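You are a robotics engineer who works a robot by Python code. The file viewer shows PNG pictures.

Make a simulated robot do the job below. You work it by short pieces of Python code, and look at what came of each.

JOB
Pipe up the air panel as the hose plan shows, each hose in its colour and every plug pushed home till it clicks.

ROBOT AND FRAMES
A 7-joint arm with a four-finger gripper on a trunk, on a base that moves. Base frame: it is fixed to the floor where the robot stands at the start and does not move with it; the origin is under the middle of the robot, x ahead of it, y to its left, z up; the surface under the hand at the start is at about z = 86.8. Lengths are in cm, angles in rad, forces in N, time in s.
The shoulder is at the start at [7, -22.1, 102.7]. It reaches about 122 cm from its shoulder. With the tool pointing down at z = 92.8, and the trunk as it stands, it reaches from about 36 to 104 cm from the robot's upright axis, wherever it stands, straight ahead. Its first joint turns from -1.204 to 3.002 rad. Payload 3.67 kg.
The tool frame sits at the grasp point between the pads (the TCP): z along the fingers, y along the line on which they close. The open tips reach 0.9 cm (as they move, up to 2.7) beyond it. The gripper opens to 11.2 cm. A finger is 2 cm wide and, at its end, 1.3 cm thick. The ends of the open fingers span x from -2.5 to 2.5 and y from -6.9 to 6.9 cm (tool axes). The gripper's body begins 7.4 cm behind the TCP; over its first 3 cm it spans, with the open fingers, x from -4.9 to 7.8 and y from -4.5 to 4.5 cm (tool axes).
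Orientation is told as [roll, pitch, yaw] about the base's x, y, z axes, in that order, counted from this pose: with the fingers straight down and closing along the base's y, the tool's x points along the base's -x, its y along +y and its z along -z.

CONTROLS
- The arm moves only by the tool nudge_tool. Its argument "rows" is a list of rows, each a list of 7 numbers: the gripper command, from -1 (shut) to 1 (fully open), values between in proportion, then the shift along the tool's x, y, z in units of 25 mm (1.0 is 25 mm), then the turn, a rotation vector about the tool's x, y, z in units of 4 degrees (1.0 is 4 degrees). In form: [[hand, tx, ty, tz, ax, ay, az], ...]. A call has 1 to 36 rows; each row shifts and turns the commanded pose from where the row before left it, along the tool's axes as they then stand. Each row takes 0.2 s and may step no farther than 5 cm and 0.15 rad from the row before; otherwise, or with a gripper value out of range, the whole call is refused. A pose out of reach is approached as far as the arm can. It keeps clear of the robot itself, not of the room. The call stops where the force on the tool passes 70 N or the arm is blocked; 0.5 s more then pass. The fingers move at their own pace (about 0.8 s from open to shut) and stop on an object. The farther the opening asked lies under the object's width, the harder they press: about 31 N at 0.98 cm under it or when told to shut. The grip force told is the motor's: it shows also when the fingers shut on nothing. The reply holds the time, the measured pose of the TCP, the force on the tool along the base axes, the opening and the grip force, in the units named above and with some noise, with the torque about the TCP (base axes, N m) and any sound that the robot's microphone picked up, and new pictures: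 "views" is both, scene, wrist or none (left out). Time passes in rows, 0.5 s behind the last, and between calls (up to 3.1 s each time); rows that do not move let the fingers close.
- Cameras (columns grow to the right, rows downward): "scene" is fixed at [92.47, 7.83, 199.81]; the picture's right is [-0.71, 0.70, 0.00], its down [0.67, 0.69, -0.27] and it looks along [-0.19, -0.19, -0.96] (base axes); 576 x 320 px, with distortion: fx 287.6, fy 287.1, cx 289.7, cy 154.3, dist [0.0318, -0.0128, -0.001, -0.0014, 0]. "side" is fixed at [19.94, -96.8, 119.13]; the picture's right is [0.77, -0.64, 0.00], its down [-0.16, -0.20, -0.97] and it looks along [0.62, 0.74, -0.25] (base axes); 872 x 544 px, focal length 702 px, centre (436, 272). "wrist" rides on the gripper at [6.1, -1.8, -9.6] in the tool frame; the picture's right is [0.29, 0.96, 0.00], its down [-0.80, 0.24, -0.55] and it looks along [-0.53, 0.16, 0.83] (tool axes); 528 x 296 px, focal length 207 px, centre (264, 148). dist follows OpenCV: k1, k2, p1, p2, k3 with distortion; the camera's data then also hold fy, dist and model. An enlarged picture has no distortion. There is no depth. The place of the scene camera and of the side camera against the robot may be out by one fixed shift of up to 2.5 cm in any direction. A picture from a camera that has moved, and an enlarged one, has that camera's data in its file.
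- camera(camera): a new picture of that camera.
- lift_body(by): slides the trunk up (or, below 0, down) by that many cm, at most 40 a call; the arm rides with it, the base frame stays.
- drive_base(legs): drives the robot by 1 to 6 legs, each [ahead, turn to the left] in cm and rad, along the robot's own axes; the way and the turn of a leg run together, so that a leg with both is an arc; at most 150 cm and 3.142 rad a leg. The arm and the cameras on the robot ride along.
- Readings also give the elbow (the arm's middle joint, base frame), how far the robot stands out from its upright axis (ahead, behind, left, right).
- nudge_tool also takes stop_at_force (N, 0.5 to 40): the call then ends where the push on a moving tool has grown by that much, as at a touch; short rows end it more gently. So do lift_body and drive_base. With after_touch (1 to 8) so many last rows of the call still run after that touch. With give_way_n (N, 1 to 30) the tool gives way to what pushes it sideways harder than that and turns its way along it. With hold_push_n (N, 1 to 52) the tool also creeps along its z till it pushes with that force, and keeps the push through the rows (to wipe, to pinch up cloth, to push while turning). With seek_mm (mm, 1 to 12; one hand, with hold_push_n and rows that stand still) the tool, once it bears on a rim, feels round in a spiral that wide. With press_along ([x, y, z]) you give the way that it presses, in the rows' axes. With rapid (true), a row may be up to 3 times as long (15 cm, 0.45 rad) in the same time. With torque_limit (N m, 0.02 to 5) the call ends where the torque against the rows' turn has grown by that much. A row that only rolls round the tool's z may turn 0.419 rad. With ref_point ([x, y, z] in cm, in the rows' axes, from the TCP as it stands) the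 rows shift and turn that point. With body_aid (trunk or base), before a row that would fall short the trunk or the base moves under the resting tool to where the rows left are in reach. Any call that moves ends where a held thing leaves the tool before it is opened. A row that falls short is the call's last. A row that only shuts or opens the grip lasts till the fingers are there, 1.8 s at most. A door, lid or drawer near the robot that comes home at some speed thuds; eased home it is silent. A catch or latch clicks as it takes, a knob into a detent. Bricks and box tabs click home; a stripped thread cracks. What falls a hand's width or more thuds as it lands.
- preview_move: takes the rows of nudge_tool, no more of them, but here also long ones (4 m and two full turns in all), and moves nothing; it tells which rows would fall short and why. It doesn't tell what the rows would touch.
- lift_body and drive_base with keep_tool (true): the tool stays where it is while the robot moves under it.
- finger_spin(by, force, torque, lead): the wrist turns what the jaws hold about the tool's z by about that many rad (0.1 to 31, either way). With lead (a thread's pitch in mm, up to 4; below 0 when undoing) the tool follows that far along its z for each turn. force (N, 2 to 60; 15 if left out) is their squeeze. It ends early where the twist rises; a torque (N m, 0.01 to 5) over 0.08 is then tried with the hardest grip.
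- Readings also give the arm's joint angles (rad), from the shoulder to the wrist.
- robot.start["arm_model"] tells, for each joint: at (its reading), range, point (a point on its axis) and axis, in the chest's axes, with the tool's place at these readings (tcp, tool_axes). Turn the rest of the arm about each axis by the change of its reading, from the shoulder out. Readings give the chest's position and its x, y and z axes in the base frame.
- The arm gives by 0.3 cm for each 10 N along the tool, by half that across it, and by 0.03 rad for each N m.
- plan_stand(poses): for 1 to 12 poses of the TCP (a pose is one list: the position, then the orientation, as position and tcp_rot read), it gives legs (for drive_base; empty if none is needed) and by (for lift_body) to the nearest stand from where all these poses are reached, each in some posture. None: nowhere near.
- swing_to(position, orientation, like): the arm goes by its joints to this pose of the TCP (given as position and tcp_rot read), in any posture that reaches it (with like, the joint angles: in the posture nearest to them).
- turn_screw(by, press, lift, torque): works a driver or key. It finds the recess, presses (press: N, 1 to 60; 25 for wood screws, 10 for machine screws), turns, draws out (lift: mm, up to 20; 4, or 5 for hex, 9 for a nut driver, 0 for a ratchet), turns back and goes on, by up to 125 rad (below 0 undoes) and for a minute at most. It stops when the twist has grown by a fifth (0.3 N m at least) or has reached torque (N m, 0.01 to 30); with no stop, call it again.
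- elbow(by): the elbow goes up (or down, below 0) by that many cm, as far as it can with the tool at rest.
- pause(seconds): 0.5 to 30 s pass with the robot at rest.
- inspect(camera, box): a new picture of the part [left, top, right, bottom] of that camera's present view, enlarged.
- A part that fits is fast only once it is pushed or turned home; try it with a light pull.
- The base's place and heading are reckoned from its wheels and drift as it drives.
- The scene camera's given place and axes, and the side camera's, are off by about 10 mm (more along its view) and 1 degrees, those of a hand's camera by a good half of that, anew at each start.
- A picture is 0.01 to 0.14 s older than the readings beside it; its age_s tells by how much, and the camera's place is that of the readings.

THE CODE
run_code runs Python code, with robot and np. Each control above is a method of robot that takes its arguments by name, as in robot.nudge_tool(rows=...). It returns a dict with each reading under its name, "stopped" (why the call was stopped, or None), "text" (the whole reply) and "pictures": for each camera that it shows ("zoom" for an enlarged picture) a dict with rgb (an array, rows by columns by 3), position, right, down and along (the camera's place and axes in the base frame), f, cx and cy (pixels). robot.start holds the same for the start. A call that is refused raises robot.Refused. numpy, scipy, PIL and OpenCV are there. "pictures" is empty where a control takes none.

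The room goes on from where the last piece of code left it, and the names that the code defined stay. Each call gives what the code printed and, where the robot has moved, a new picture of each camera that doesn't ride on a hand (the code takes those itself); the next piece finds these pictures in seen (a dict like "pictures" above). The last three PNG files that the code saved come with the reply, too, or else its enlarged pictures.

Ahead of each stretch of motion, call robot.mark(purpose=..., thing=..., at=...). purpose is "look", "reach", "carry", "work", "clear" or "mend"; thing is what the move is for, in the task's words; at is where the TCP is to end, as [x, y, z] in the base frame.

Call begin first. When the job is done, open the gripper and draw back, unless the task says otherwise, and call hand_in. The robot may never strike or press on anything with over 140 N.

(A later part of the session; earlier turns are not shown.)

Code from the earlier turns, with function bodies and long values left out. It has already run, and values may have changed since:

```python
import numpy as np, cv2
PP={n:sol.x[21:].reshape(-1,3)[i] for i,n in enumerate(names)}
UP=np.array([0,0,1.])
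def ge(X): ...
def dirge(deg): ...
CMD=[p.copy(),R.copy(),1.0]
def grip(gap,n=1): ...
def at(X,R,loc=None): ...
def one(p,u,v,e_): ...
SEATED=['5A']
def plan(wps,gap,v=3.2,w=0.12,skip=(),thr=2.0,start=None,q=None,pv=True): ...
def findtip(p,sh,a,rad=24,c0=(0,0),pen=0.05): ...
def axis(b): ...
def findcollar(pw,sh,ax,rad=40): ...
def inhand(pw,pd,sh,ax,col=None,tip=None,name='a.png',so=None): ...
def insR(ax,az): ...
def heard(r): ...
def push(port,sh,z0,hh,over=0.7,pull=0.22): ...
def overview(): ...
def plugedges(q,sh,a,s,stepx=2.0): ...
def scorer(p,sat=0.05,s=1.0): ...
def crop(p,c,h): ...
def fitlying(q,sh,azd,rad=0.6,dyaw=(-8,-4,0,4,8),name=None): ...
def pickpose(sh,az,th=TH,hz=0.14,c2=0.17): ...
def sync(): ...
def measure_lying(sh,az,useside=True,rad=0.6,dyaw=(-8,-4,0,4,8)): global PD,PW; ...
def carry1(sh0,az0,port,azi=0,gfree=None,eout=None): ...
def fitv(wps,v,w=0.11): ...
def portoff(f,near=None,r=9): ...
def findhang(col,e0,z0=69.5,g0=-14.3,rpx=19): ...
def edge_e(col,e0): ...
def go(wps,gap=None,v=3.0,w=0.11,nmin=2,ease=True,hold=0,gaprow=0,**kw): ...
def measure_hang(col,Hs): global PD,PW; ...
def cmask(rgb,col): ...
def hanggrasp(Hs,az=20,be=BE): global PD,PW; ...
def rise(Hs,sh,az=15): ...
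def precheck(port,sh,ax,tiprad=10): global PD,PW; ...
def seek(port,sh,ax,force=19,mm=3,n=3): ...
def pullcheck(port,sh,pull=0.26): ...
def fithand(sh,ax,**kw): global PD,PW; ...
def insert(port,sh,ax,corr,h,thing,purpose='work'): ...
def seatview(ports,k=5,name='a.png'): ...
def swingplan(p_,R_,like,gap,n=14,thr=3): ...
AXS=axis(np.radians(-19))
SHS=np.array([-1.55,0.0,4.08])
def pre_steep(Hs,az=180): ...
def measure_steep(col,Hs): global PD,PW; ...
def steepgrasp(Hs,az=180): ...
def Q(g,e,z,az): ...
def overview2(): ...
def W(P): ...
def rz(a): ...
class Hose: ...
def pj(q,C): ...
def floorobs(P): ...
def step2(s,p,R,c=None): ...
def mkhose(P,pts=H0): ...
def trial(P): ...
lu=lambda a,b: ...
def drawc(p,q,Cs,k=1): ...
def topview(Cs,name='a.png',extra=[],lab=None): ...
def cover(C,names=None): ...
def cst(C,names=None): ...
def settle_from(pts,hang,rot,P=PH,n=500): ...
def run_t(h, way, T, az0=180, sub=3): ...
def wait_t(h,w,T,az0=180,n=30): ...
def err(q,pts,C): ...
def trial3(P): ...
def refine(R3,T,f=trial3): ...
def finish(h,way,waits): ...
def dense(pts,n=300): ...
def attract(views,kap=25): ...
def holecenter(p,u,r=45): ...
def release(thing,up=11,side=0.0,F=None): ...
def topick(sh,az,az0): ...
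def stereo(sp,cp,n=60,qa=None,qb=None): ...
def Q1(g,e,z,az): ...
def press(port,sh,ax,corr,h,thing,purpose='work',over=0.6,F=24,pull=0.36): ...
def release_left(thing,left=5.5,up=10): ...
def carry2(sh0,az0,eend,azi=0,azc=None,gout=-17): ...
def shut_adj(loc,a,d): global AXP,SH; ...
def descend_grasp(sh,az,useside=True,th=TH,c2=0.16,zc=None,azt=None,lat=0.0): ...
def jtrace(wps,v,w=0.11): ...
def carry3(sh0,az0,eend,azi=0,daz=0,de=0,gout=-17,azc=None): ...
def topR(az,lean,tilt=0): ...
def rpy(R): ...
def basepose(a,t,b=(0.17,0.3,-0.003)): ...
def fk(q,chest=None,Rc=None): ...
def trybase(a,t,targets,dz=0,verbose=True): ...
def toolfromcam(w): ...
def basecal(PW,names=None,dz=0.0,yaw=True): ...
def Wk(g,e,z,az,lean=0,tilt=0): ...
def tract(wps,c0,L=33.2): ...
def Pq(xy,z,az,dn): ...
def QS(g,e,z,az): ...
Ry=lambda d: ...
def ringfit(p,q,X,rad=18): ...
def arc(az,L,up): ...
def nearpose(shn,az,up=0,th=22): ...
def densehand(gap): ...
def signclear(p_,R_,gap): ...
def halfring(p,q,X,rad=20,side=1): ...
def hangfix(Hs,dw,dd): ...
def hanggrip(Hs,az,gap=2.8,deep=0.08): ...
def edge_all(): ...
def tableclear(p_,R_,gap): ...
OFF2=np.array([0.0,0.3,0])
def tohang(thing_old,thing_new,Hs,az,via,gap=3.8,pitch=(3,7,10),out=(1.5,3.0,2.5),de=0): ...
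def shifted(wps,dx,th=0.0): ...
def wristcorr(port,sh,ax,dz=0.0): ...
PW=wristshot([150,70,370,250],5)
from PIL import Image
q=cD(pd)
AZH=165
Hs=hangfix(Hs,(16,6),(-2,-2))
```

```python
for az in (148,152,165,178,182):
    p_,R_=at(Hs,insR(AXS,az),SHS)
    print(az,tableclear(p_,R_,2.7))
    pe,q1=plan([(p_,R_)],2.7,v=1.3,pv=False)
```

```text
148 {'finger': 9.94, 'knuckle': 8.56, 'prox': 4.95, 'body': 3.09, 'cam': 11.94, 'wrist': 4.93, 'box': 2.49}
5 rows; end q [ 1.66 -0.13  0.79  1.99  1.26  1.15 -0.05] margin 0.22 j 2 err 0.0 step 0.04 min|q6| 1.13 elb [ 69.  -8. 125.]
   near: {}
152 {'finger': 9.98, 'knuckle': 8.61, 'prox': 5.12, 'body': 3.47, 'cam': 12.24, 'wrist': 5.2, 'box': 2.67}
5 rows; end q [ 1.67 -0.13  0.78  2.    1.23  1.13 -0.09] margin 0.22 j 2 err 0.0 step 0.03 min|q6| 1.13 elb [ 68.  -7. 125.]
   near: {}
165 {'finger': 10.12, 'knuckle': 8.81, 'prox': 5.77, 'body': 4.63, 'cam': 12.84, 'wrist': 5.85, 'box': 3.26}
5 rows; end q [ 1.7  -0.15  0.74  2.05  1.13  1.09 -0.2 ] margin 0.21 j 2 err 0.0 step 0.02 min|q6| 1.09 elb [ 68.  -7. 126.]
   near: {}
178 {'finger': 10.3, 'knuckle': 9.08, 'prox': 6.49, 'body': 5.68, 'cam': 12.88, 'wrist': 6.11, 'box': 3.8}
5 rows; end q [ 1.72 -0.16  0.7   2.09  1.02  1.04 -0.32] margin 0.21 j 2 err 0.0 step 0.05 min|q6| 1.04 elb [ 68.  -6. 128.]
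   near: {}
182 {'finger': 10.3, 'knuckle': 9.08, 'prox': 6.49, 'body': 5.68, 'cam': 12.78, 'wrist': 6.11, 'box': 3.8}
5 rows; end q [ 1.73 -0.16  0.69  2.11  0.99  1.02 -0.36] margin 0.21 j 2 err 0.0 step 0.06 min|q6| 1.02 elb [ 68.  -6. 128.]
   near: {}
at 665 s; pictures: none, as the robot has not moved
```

```python
AZH=150
t,Rm=toolfromcam(PW); CMD[0],CMD[1]=t.copy(),Rm.copy()
r=go([at(Hs+2.2*dirge(AZH)+0.2*UP,insR(AXS,AZH+2),SHS),at(Hs-0.08*dirge(AZH),insR(AXS,AZH),SHS)],gap=2.9,v=1.3)
r=grip(0); sync()
print(r['finger_gap'])
assert 1.2<r['finger_gap']<1.6
sh2,ax2=np.array([-1.5,0.02,4.05]),axis(np.radians(-19))
e_=ge(Hs)[1]
wl=[Q(-16.3,e_+1.3,76,150),Q(-17,e_+2.5,88,148),Q(-16.3,e_+4.5,99,143)]
robot.mark(purpose="carry",thing="blue hose 3A plug to STOP OUT",at=at(PP['OUT']+OFF2+[0,0,2],insR(ax2,-10),sh2)[0].tolist())
pe,q1=plan(wl,1.35,v=2.8)
r=go(wl,v=2.8)
sh2,ax2=fithand(sh2,ax2); sync()
```

```text
{'stopped': None, 'ft_force': [-0.2, 0.1, 0.7], 'finger_gap': 2.9, 'joint angles': [1.665, -0.131, 0.78, 1.991, 1.248, 1.134, -0.07]} 
    rows 6 at [-16.48  12.47  69.8 ] err [ 0.07  0.07 -0.1 ] [0.001, 0.001, 0.002]
{'stopped': None, 'time_s': 667.2, 'ft_force': [-0.2, -0.2, 0.1], 'wrist_torque': [0.05, -0.01, -0.01], 'finger_gap': 1.32, 'gripper_force': 30.9, 'joint angles': [1.665, -0.131, 0.78, 1.99, 1.248, 1.134, -0.072], 'elbow': [68.46, -7.47, 124.79]}
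    mean force: [-0.18, -0.47, -0.3] | joints allow a turn about the tool's z of: [3.665, -2.967]
1.32
14 rows; end q [ 2.06 -0.    1.23  2.1   1.8   1.38 -0.2 ] margin 0.27 j 2 err 0.0 step 0.05 min|q6| 1.14 elb [ 64. -14. 146.]
   near: {}
    every row is in reach
{'stopped': None, 'ft_force': [0.5, 0.3, -0.3], 'finger_gap': 1.32, 'joint angles': [2.061, -0.002, 1.237, 2.103, 1.798, 1.382, -0.197]} 
    rows 14 at [-18.64  16.96 102.39] err [-0.18 -0.16  0.05] [0.002, -0.001, -0.001]
in hand [-1.56  0.02  4.09] angle -19.1 screw [ 4.5 -2. ] [0.68 1.   0.63] cost 0.65
at 670 s; pictures: scene, side, c.png
```

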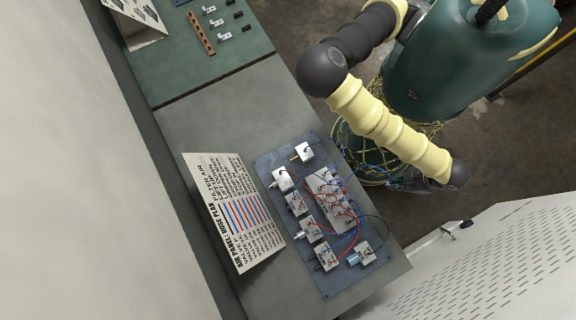

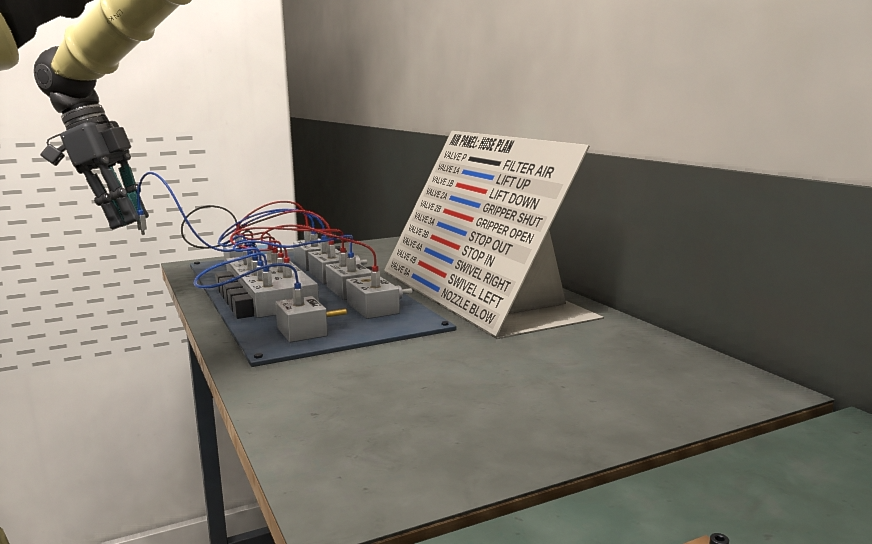

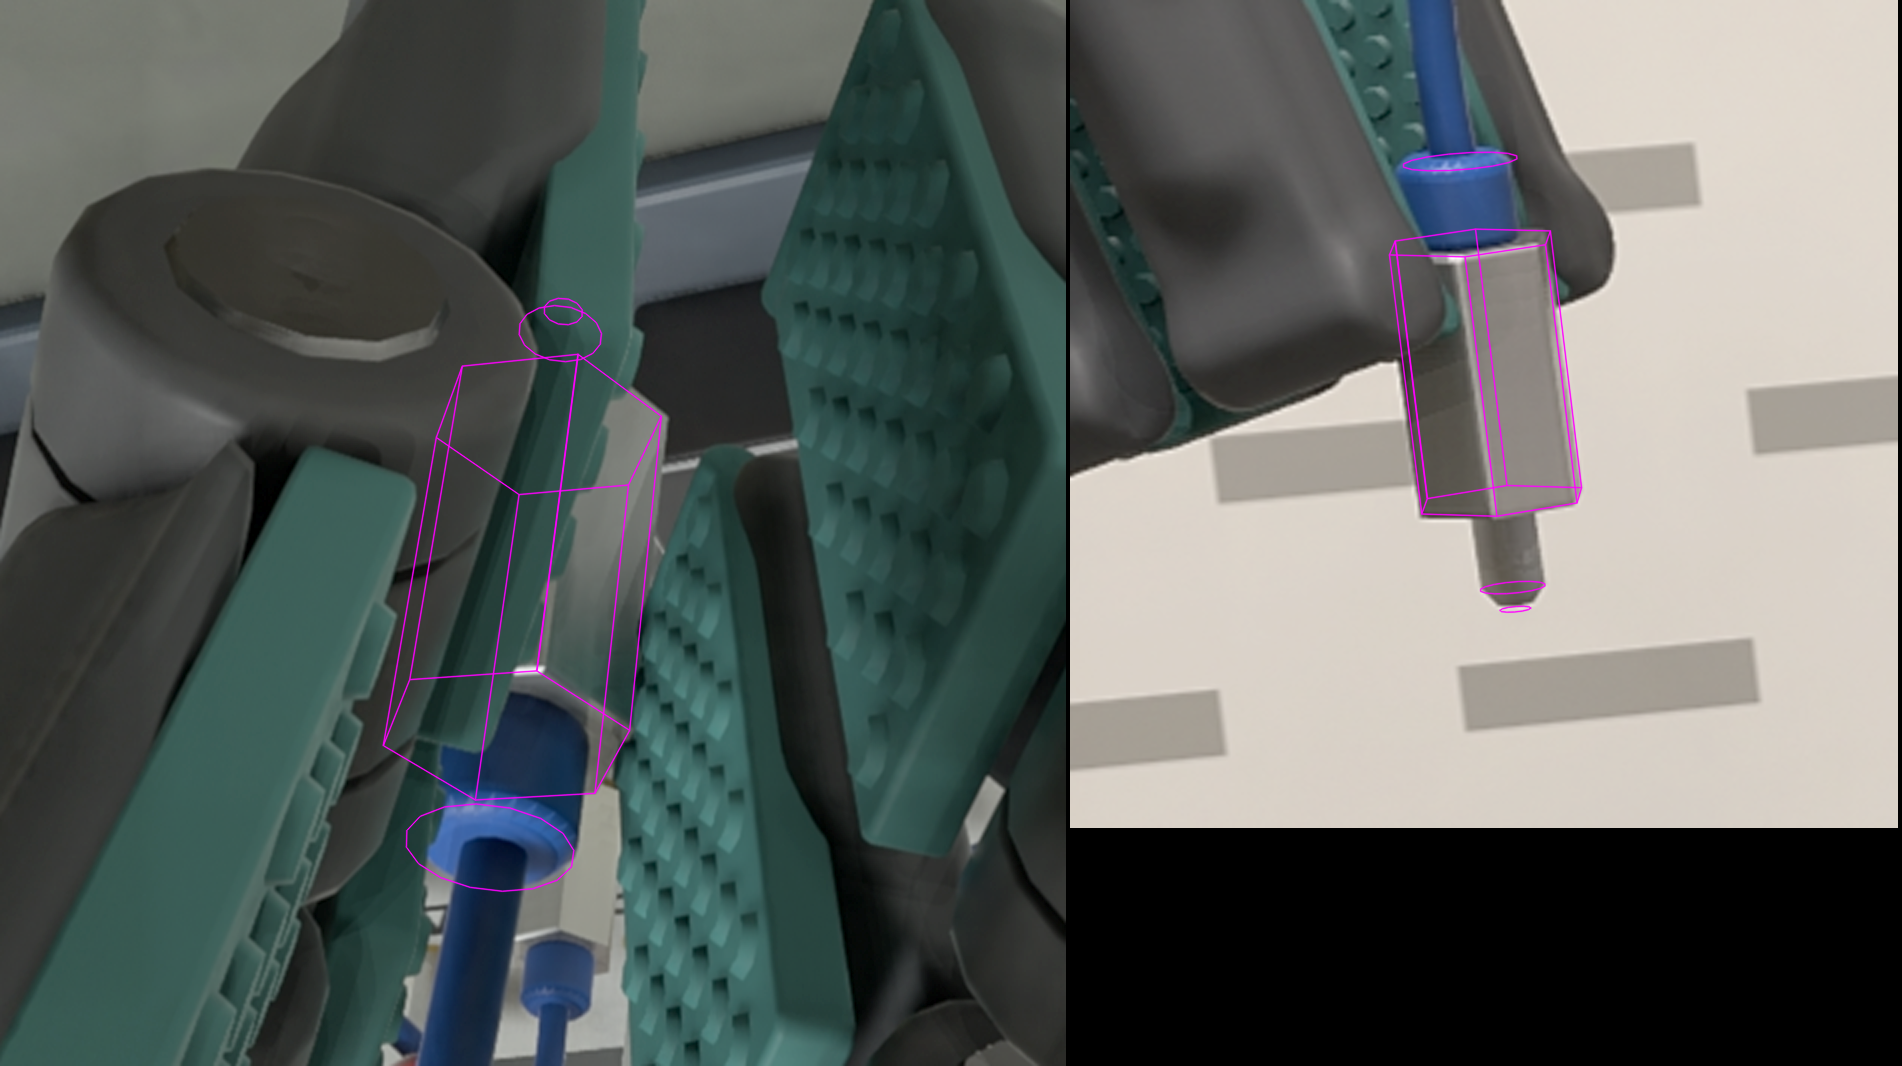

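```python
sh2,ax2=np.array([-1.55,0.02,4.06]),axis(np.radians(-18.7)); sync()
overview2()
```

```text
at 670 s; pictures: a.png, b.png
```

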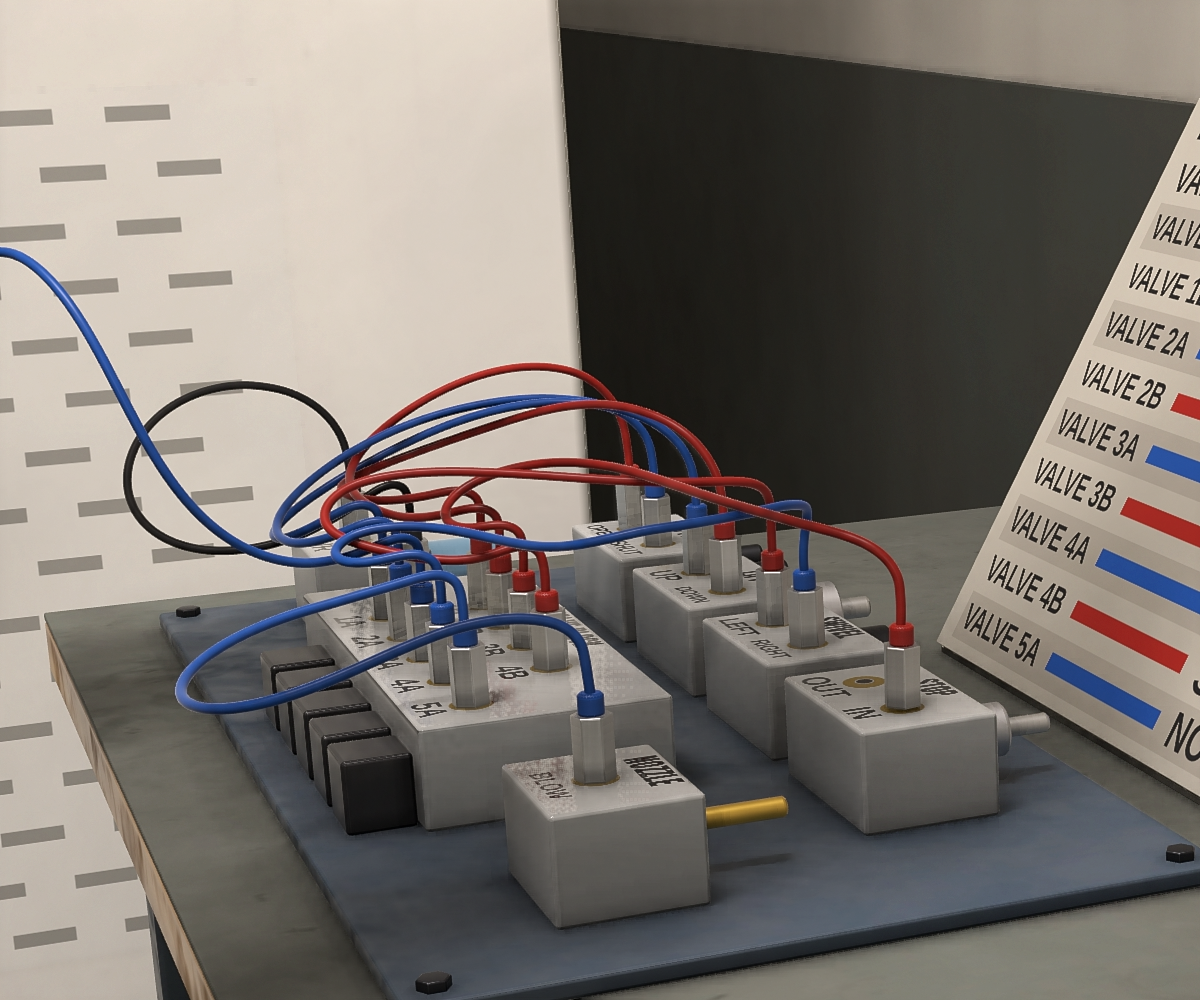

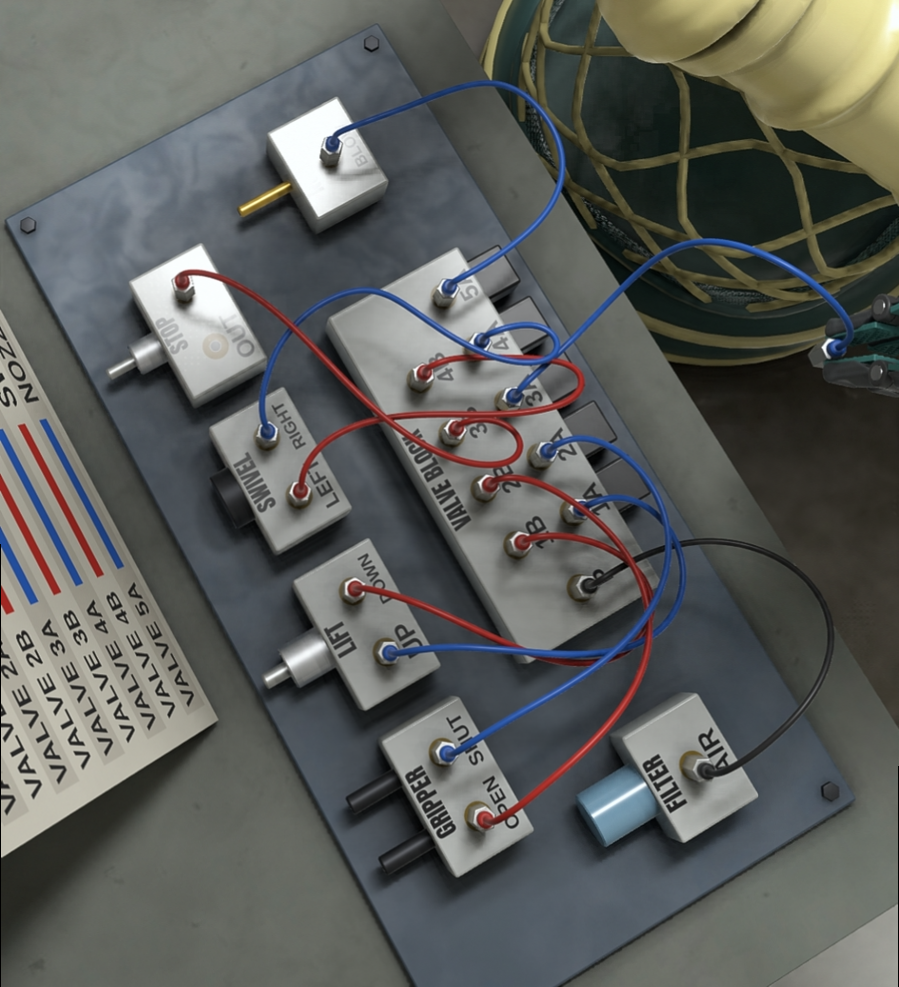

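```python
AZ=-5
wa=[Q(-12,19,103,124),Q(-6,20,107,97),Q(0,17.5,108.5,68),Q(6,11,108,38)]
wb=[Q(11.5,3.5,105.5,12),Q(14.9,-2.8,102,-3),Q(15.0,-4.2,97,AZ),at(PP['OUT']+np.array([0.08,0.1,0])+[0,0,2],insR(ax2,AZ),sh2)]
pe,q1=plan(wa+wb,1.33,v=2.8,thr=2.5)
for az in (-20,-12,-5,3,10):
    print(az); plan([at(PP['OUT']+[0,0,0.5],insR(ax2,az),sh2),at(PP['OUT'],insR(ax2,az),sh2)],2.2,v=2.8,thr=2.5,pv=False,start=wb[-1],q=q1)
```

```text
28 rows; end q [2.04 0.56 0.77 1.68 2.31 1.16 1.1 ] margin 0.39 j 2 err 0.0 step 0.07 min|q6| 1.16 elb [ 62. -43. 141.]
   near: {('finger', 'plugIN'): (1.58, 27), ('finger', 'act'): (2.38, 27)}
    every row is in reach
-20
5 rows; end q [2.05 0.59 0.72 1.72 2.33 1.04 1.32] margin 0.53 j 5 err 0.0 step 0.07 min|q6| 1.04 elb [ 61. -45. 141.]
   near: {('finger', 'act'): (0.35, 4), ('finger', 'plugIN'): (0.77, 3), ('knuckle', 'plugIN'): (2.25, 4)}
-12
2 rows; end q [2.03 0.57 0.74 1.69 2.31 1.09 1.2 ] margin 0.55 j 5 err 0.0 step 0.06 min|q6| 1.09 elb [ 62. -44. 140.]
   near: {('finger', 'act'): (0.35, 1), ('finger', 'plugIN'): (0.94, 0), ('knuckle', 'plugIN'): (2.49, 1)}
-5
2 rows; end q [2.02 0.56 0.76 1.68 2.29 1.14 1.1 ] margin 0.56 j 5 err 0.0 step 0.01 min|q6| 1.14 elb [ 62. -43. 140.]
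   near: {('finger', 'act'): (0.46, 1), ('finger', 'plugIN'): (1.02, 1)}
3
2 rows; end q [2.01 0.54 0.78 1.66 2.27 1.18 0.99] margin 0.57 j 5 err 0.0 step 0.06 min|q6| 1.18 elb [ 63. -42. 139.]
   near: {('finger', 'act'): (0.53, 1), ('finger', 'plugIN'): (1.04, 1)}
10
5 rows; end q [2.   0.53 0.79 1.65 2.25 1.21 0.89] margin 0.56 j 5 err 0.0 step 0.07 min|q6| 1.17 elb [ 63. -41. 139.]
   near: {('finger', 'act'): (0.35, 4), ('finger', 'plugIN'): (0.99, 4)}
at 670 s; pictures: scene, side
```

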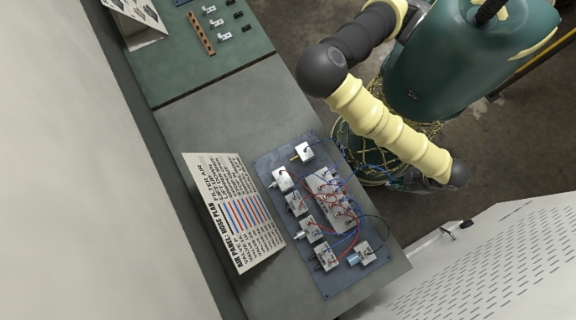

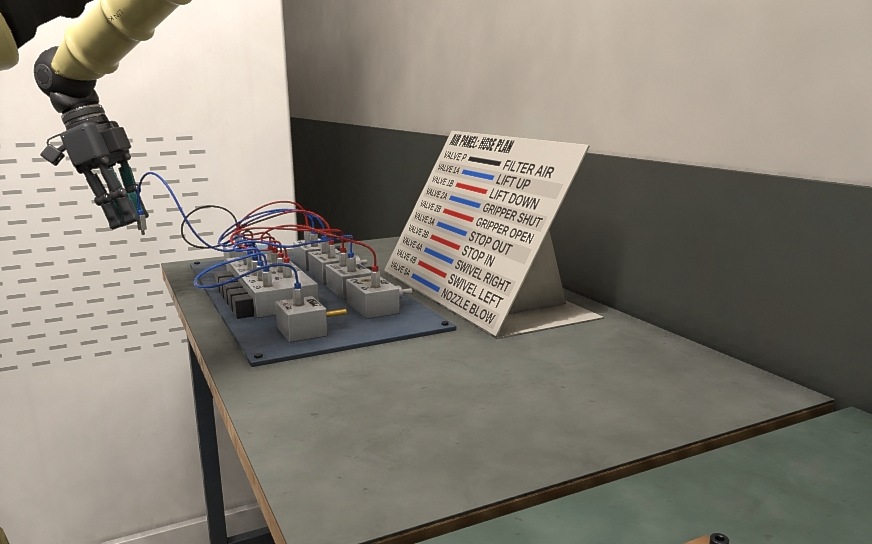

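```python
r=go(wa,v=2.7)
overview2()
r=robot.camera(camera="wrist"); Image.fromarray(r['pictures']['wrist']['rgb']).resize((1320,740),Image.LANCZOS).save('c.png')
```

```text
{'stopped': None, 'ft_force': [1.1, 0.3, -0.2], 'finger_gap': 1.32, 'joint angles': [2.103, 0.269, 1.026, 1.59, 2.335, 1.473, 0.7]} 
    rows 19 at [  8.15  12.76 111.35] err [-0.01  0.04 -0.  ] [-0.002, 0.006, -0.004]
at 675 s; pictures: scene, side, a.png, b.png, c.png
```

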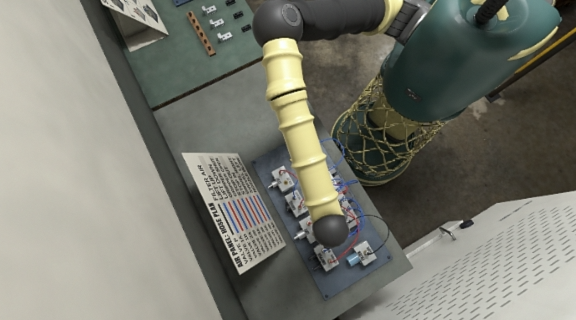

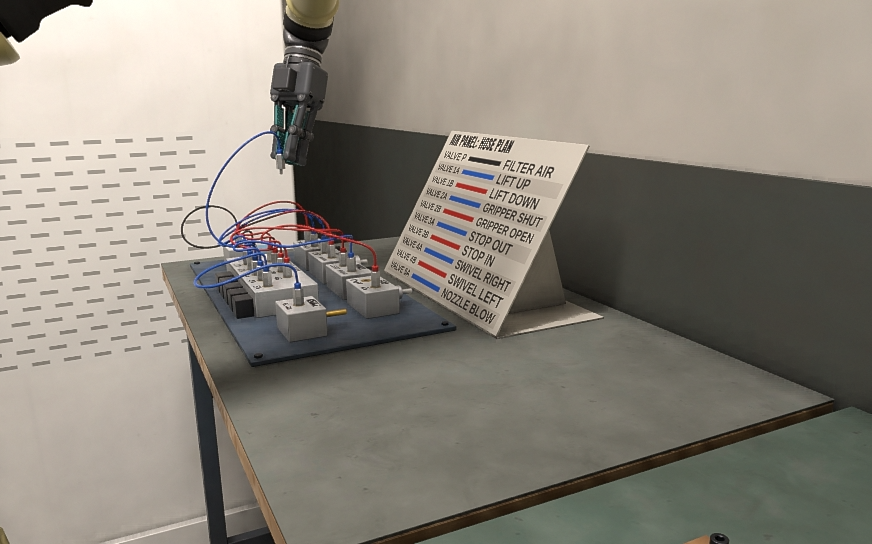

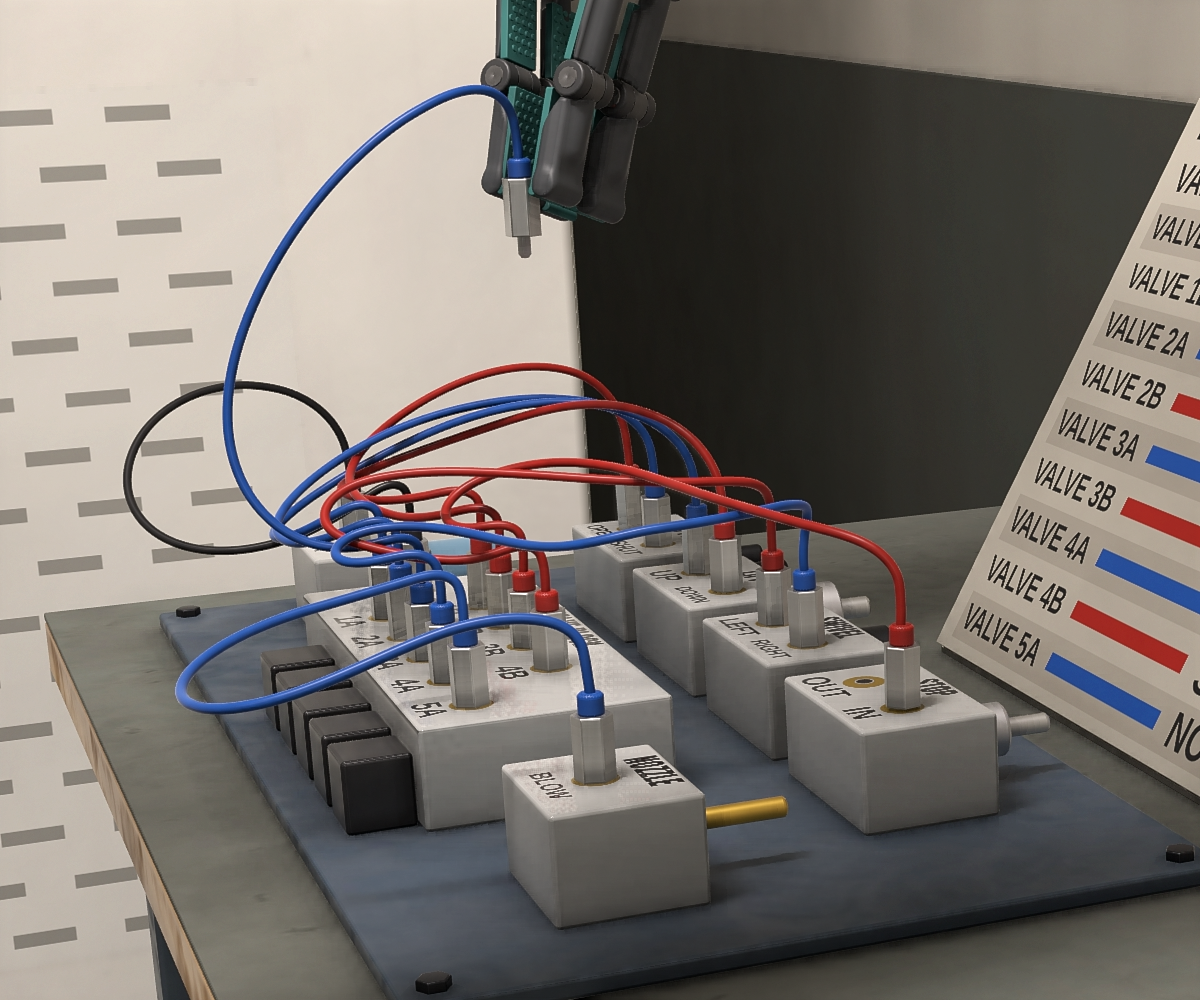

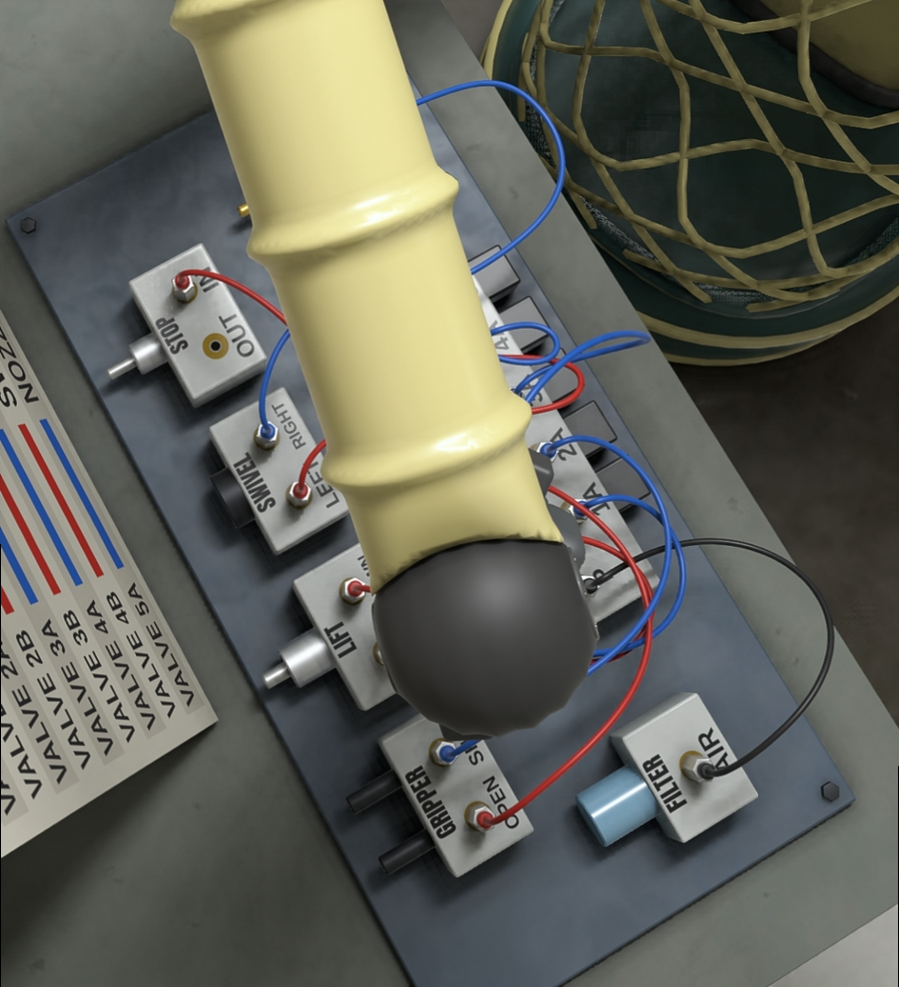

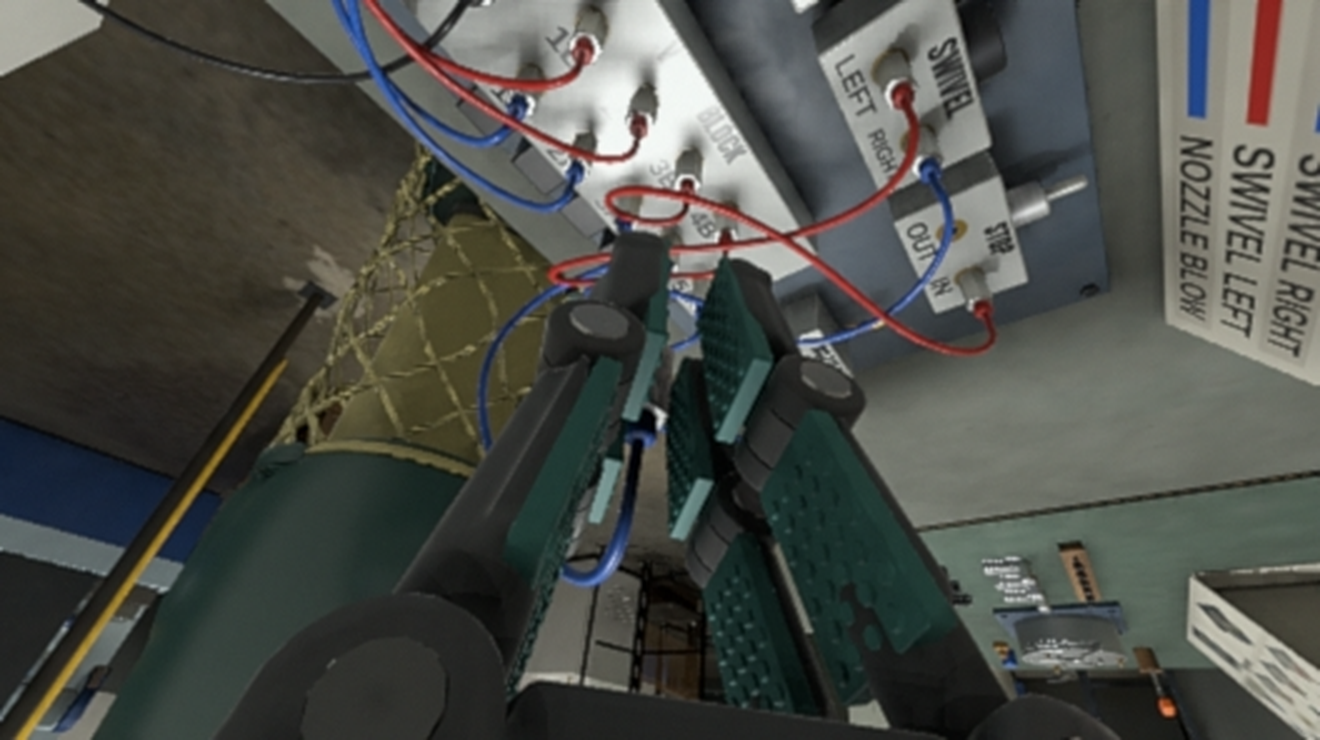

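```python
r=go(wb,v=2.3)
overview2()
Image.open('b.png').save('c.png')
corr,hh,cw=precheck('OUT',sh2,ax2)
Image.open('c.png').save('c.png')
```

```text
{'stopped': None, 'ft_force': [-0.8, -0.4, 0.4], 'finger_gap': 1.32, 'joint angles': [2.039, 0.562, 0.773, 1.676, 2.3, 1.166, 1.107]} 
    rows 15 at [17.47 -4.56 96.32] err [-0.06 -0.08 -0.08] [-0.004, 0.001, 0.002]
ports seen {}
wrist: tip-port [0.02 0.  ] tilt [-0.06 -0.23] screw [ 0.5 -4. ] 0.82
side: lateral -0.07 (wrist says 0.01 ) n [ 0.83 -0.56] shoulder height 1.88 (arm says 2.02 ) score 0.91
correction [ 0.02 -0.03]
at 678 s; pictures: scene, side, b.png, a.png, c.png
```

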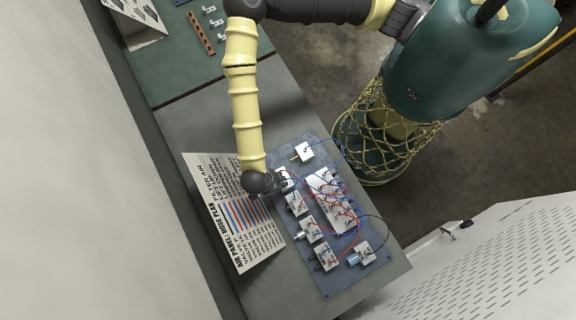

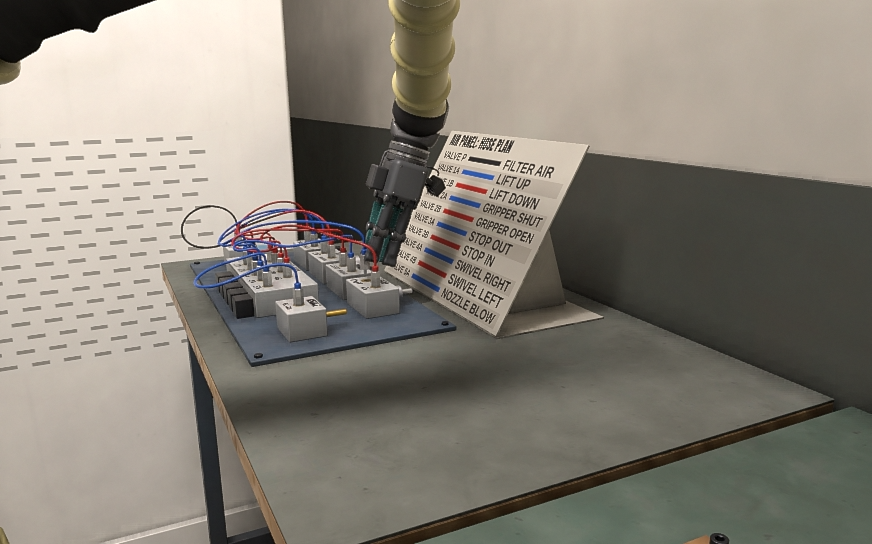

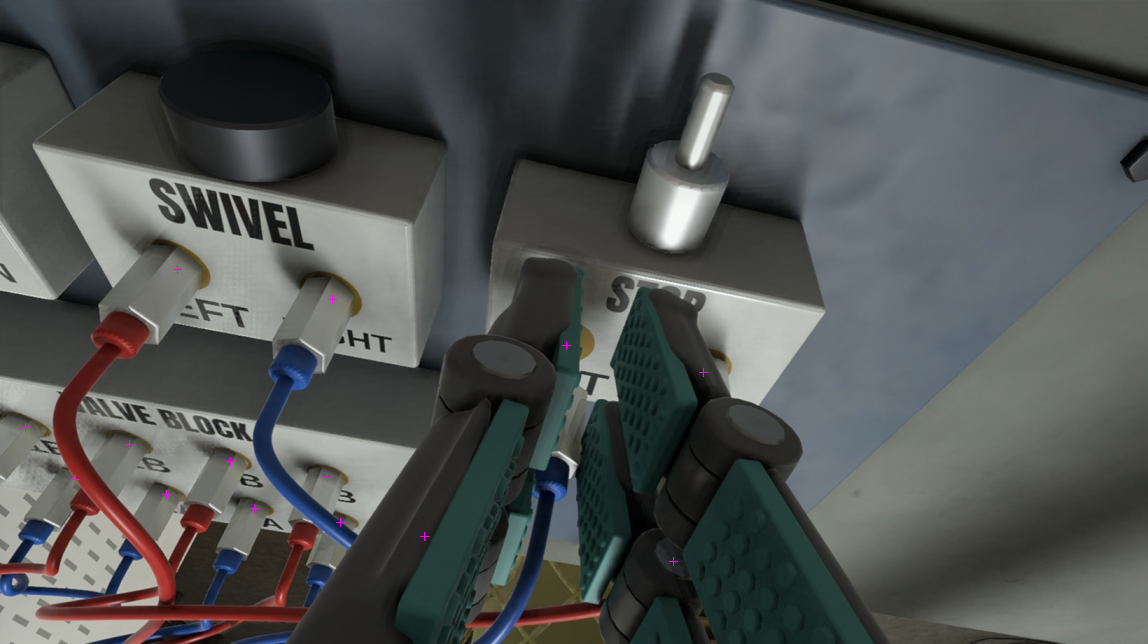

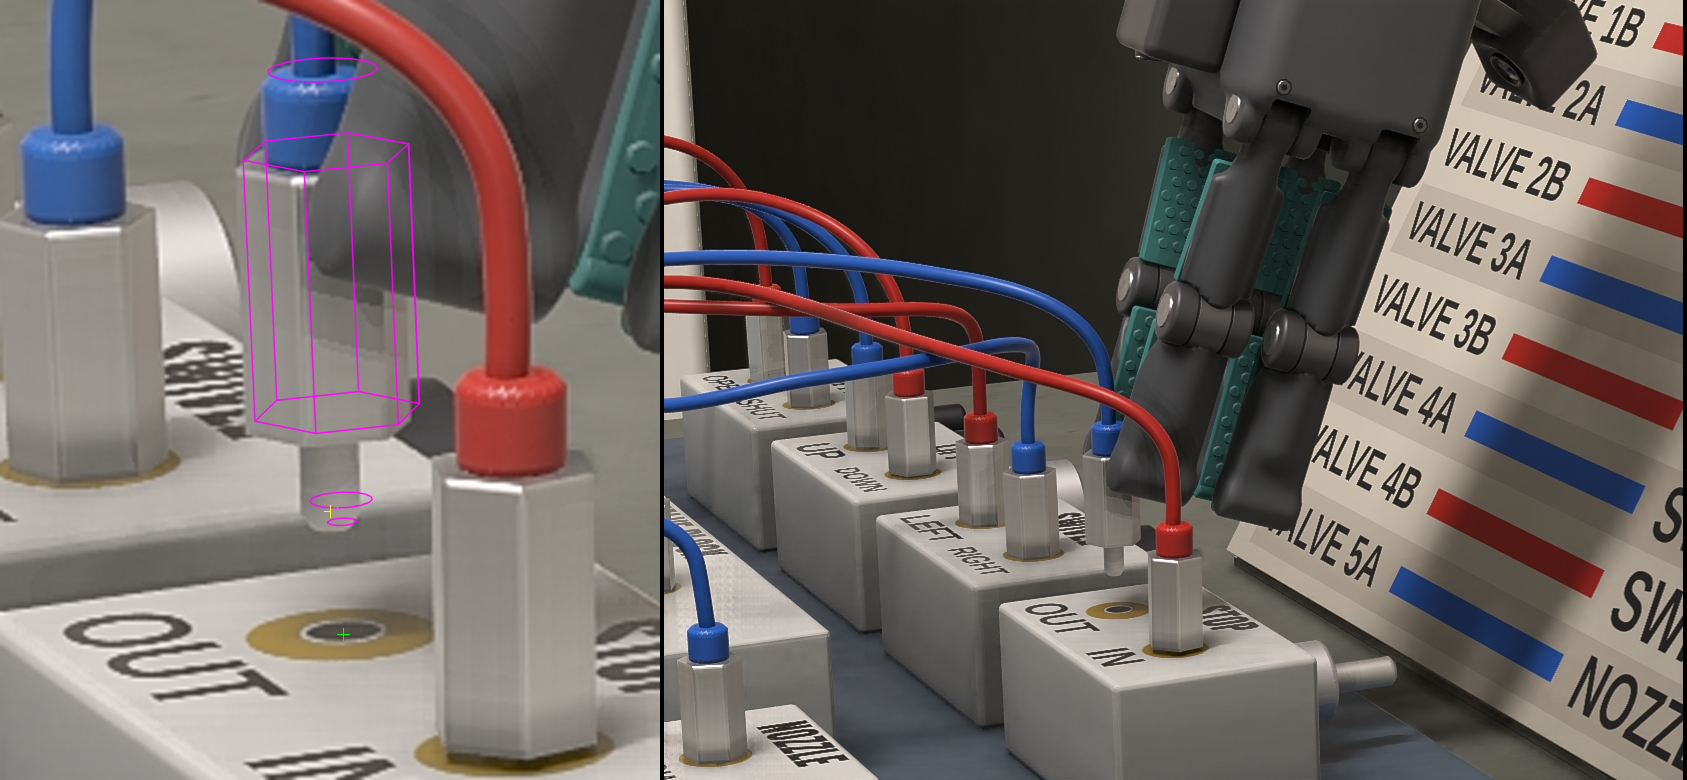

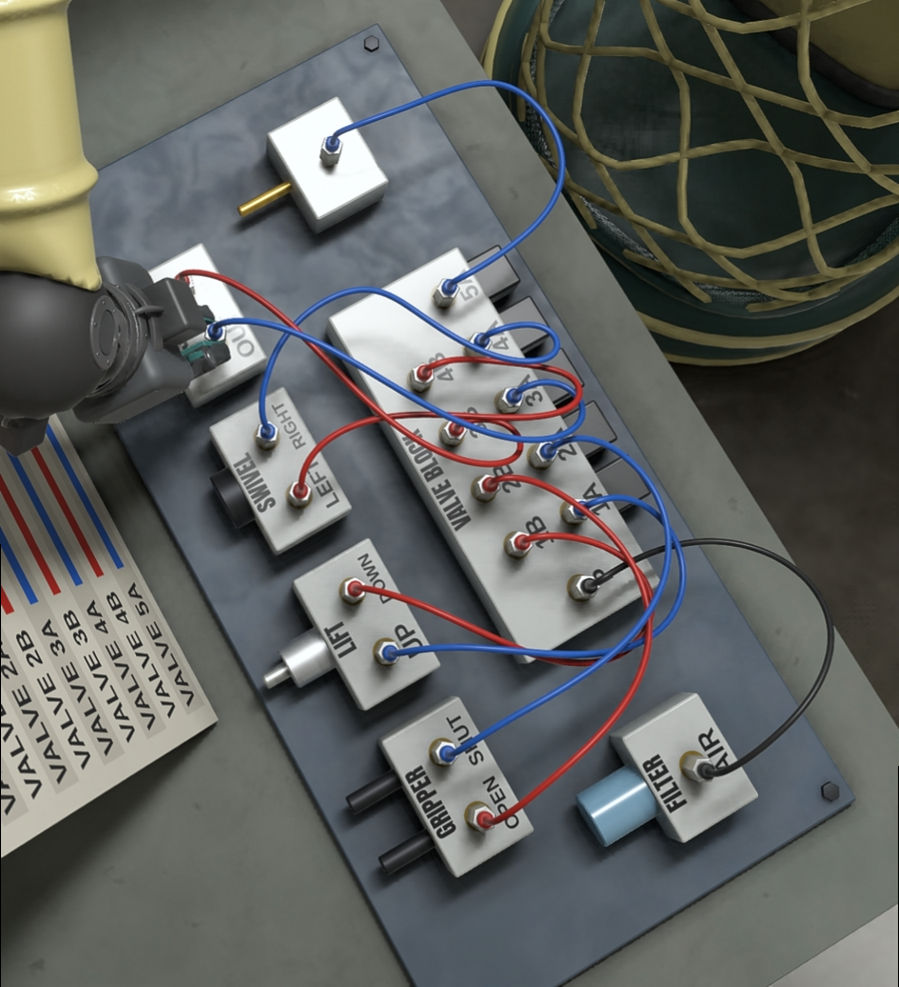

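```python
cw2=wristcorr('OUT',sh2,ax2); print(cw2)
```

```text
ring [-1. -5.] 0.66 port offset [0.15 0.01] corr [0.13 0.01]
[0.13 0.01]
at 678 s; pictures: a.png
```

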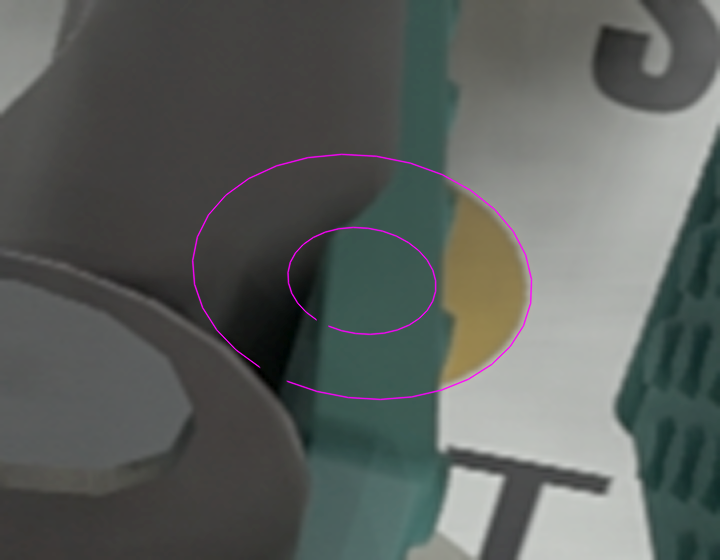

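```python
corr=np.array([0.10,0.01]); hh=1.95
ok=press('OUT',sh2,ax2,corr,hh,"blue hose 3A plug in STOP OUT")
print(ok,len(SEATED),SEATED)
overview2()
```

```text
{'stopped': None, 'ft_force': [-1.2, -2.2, 15.2], 'finger_gap': 1.32} heard: snap shoulder [0.24 0.22 0.11] tilt [-0.5  0.1]
{'stopped': None, 'ft_force': [-2.6, -0.1, -5.8], 'finger_gap': 1.32, 'joint angles': [2.016, 0.559, 0.766, 1.672, 2.288, 1.14, 1.108]} 
    rows 4 at [17.61 -4.35 94.43] err [ 0.03  0.09 -0.29] [-0.001, -0.0, -0.004]
pull [-2.63, 0.49, -5.35] rose by -0.06 
True 20 ['5A', 'BLOW', '4A', 'RIGHT', '4B', 'LEFT', '3A', '3B', '2A', 'P', 'AIR', '1A', '2B', '1B', 'DOWN', 'UP', 'OPEN', 'SHUT', 'IN', 'OUT']
at 682 s; pictures: scene, side, a.png, b.png
```

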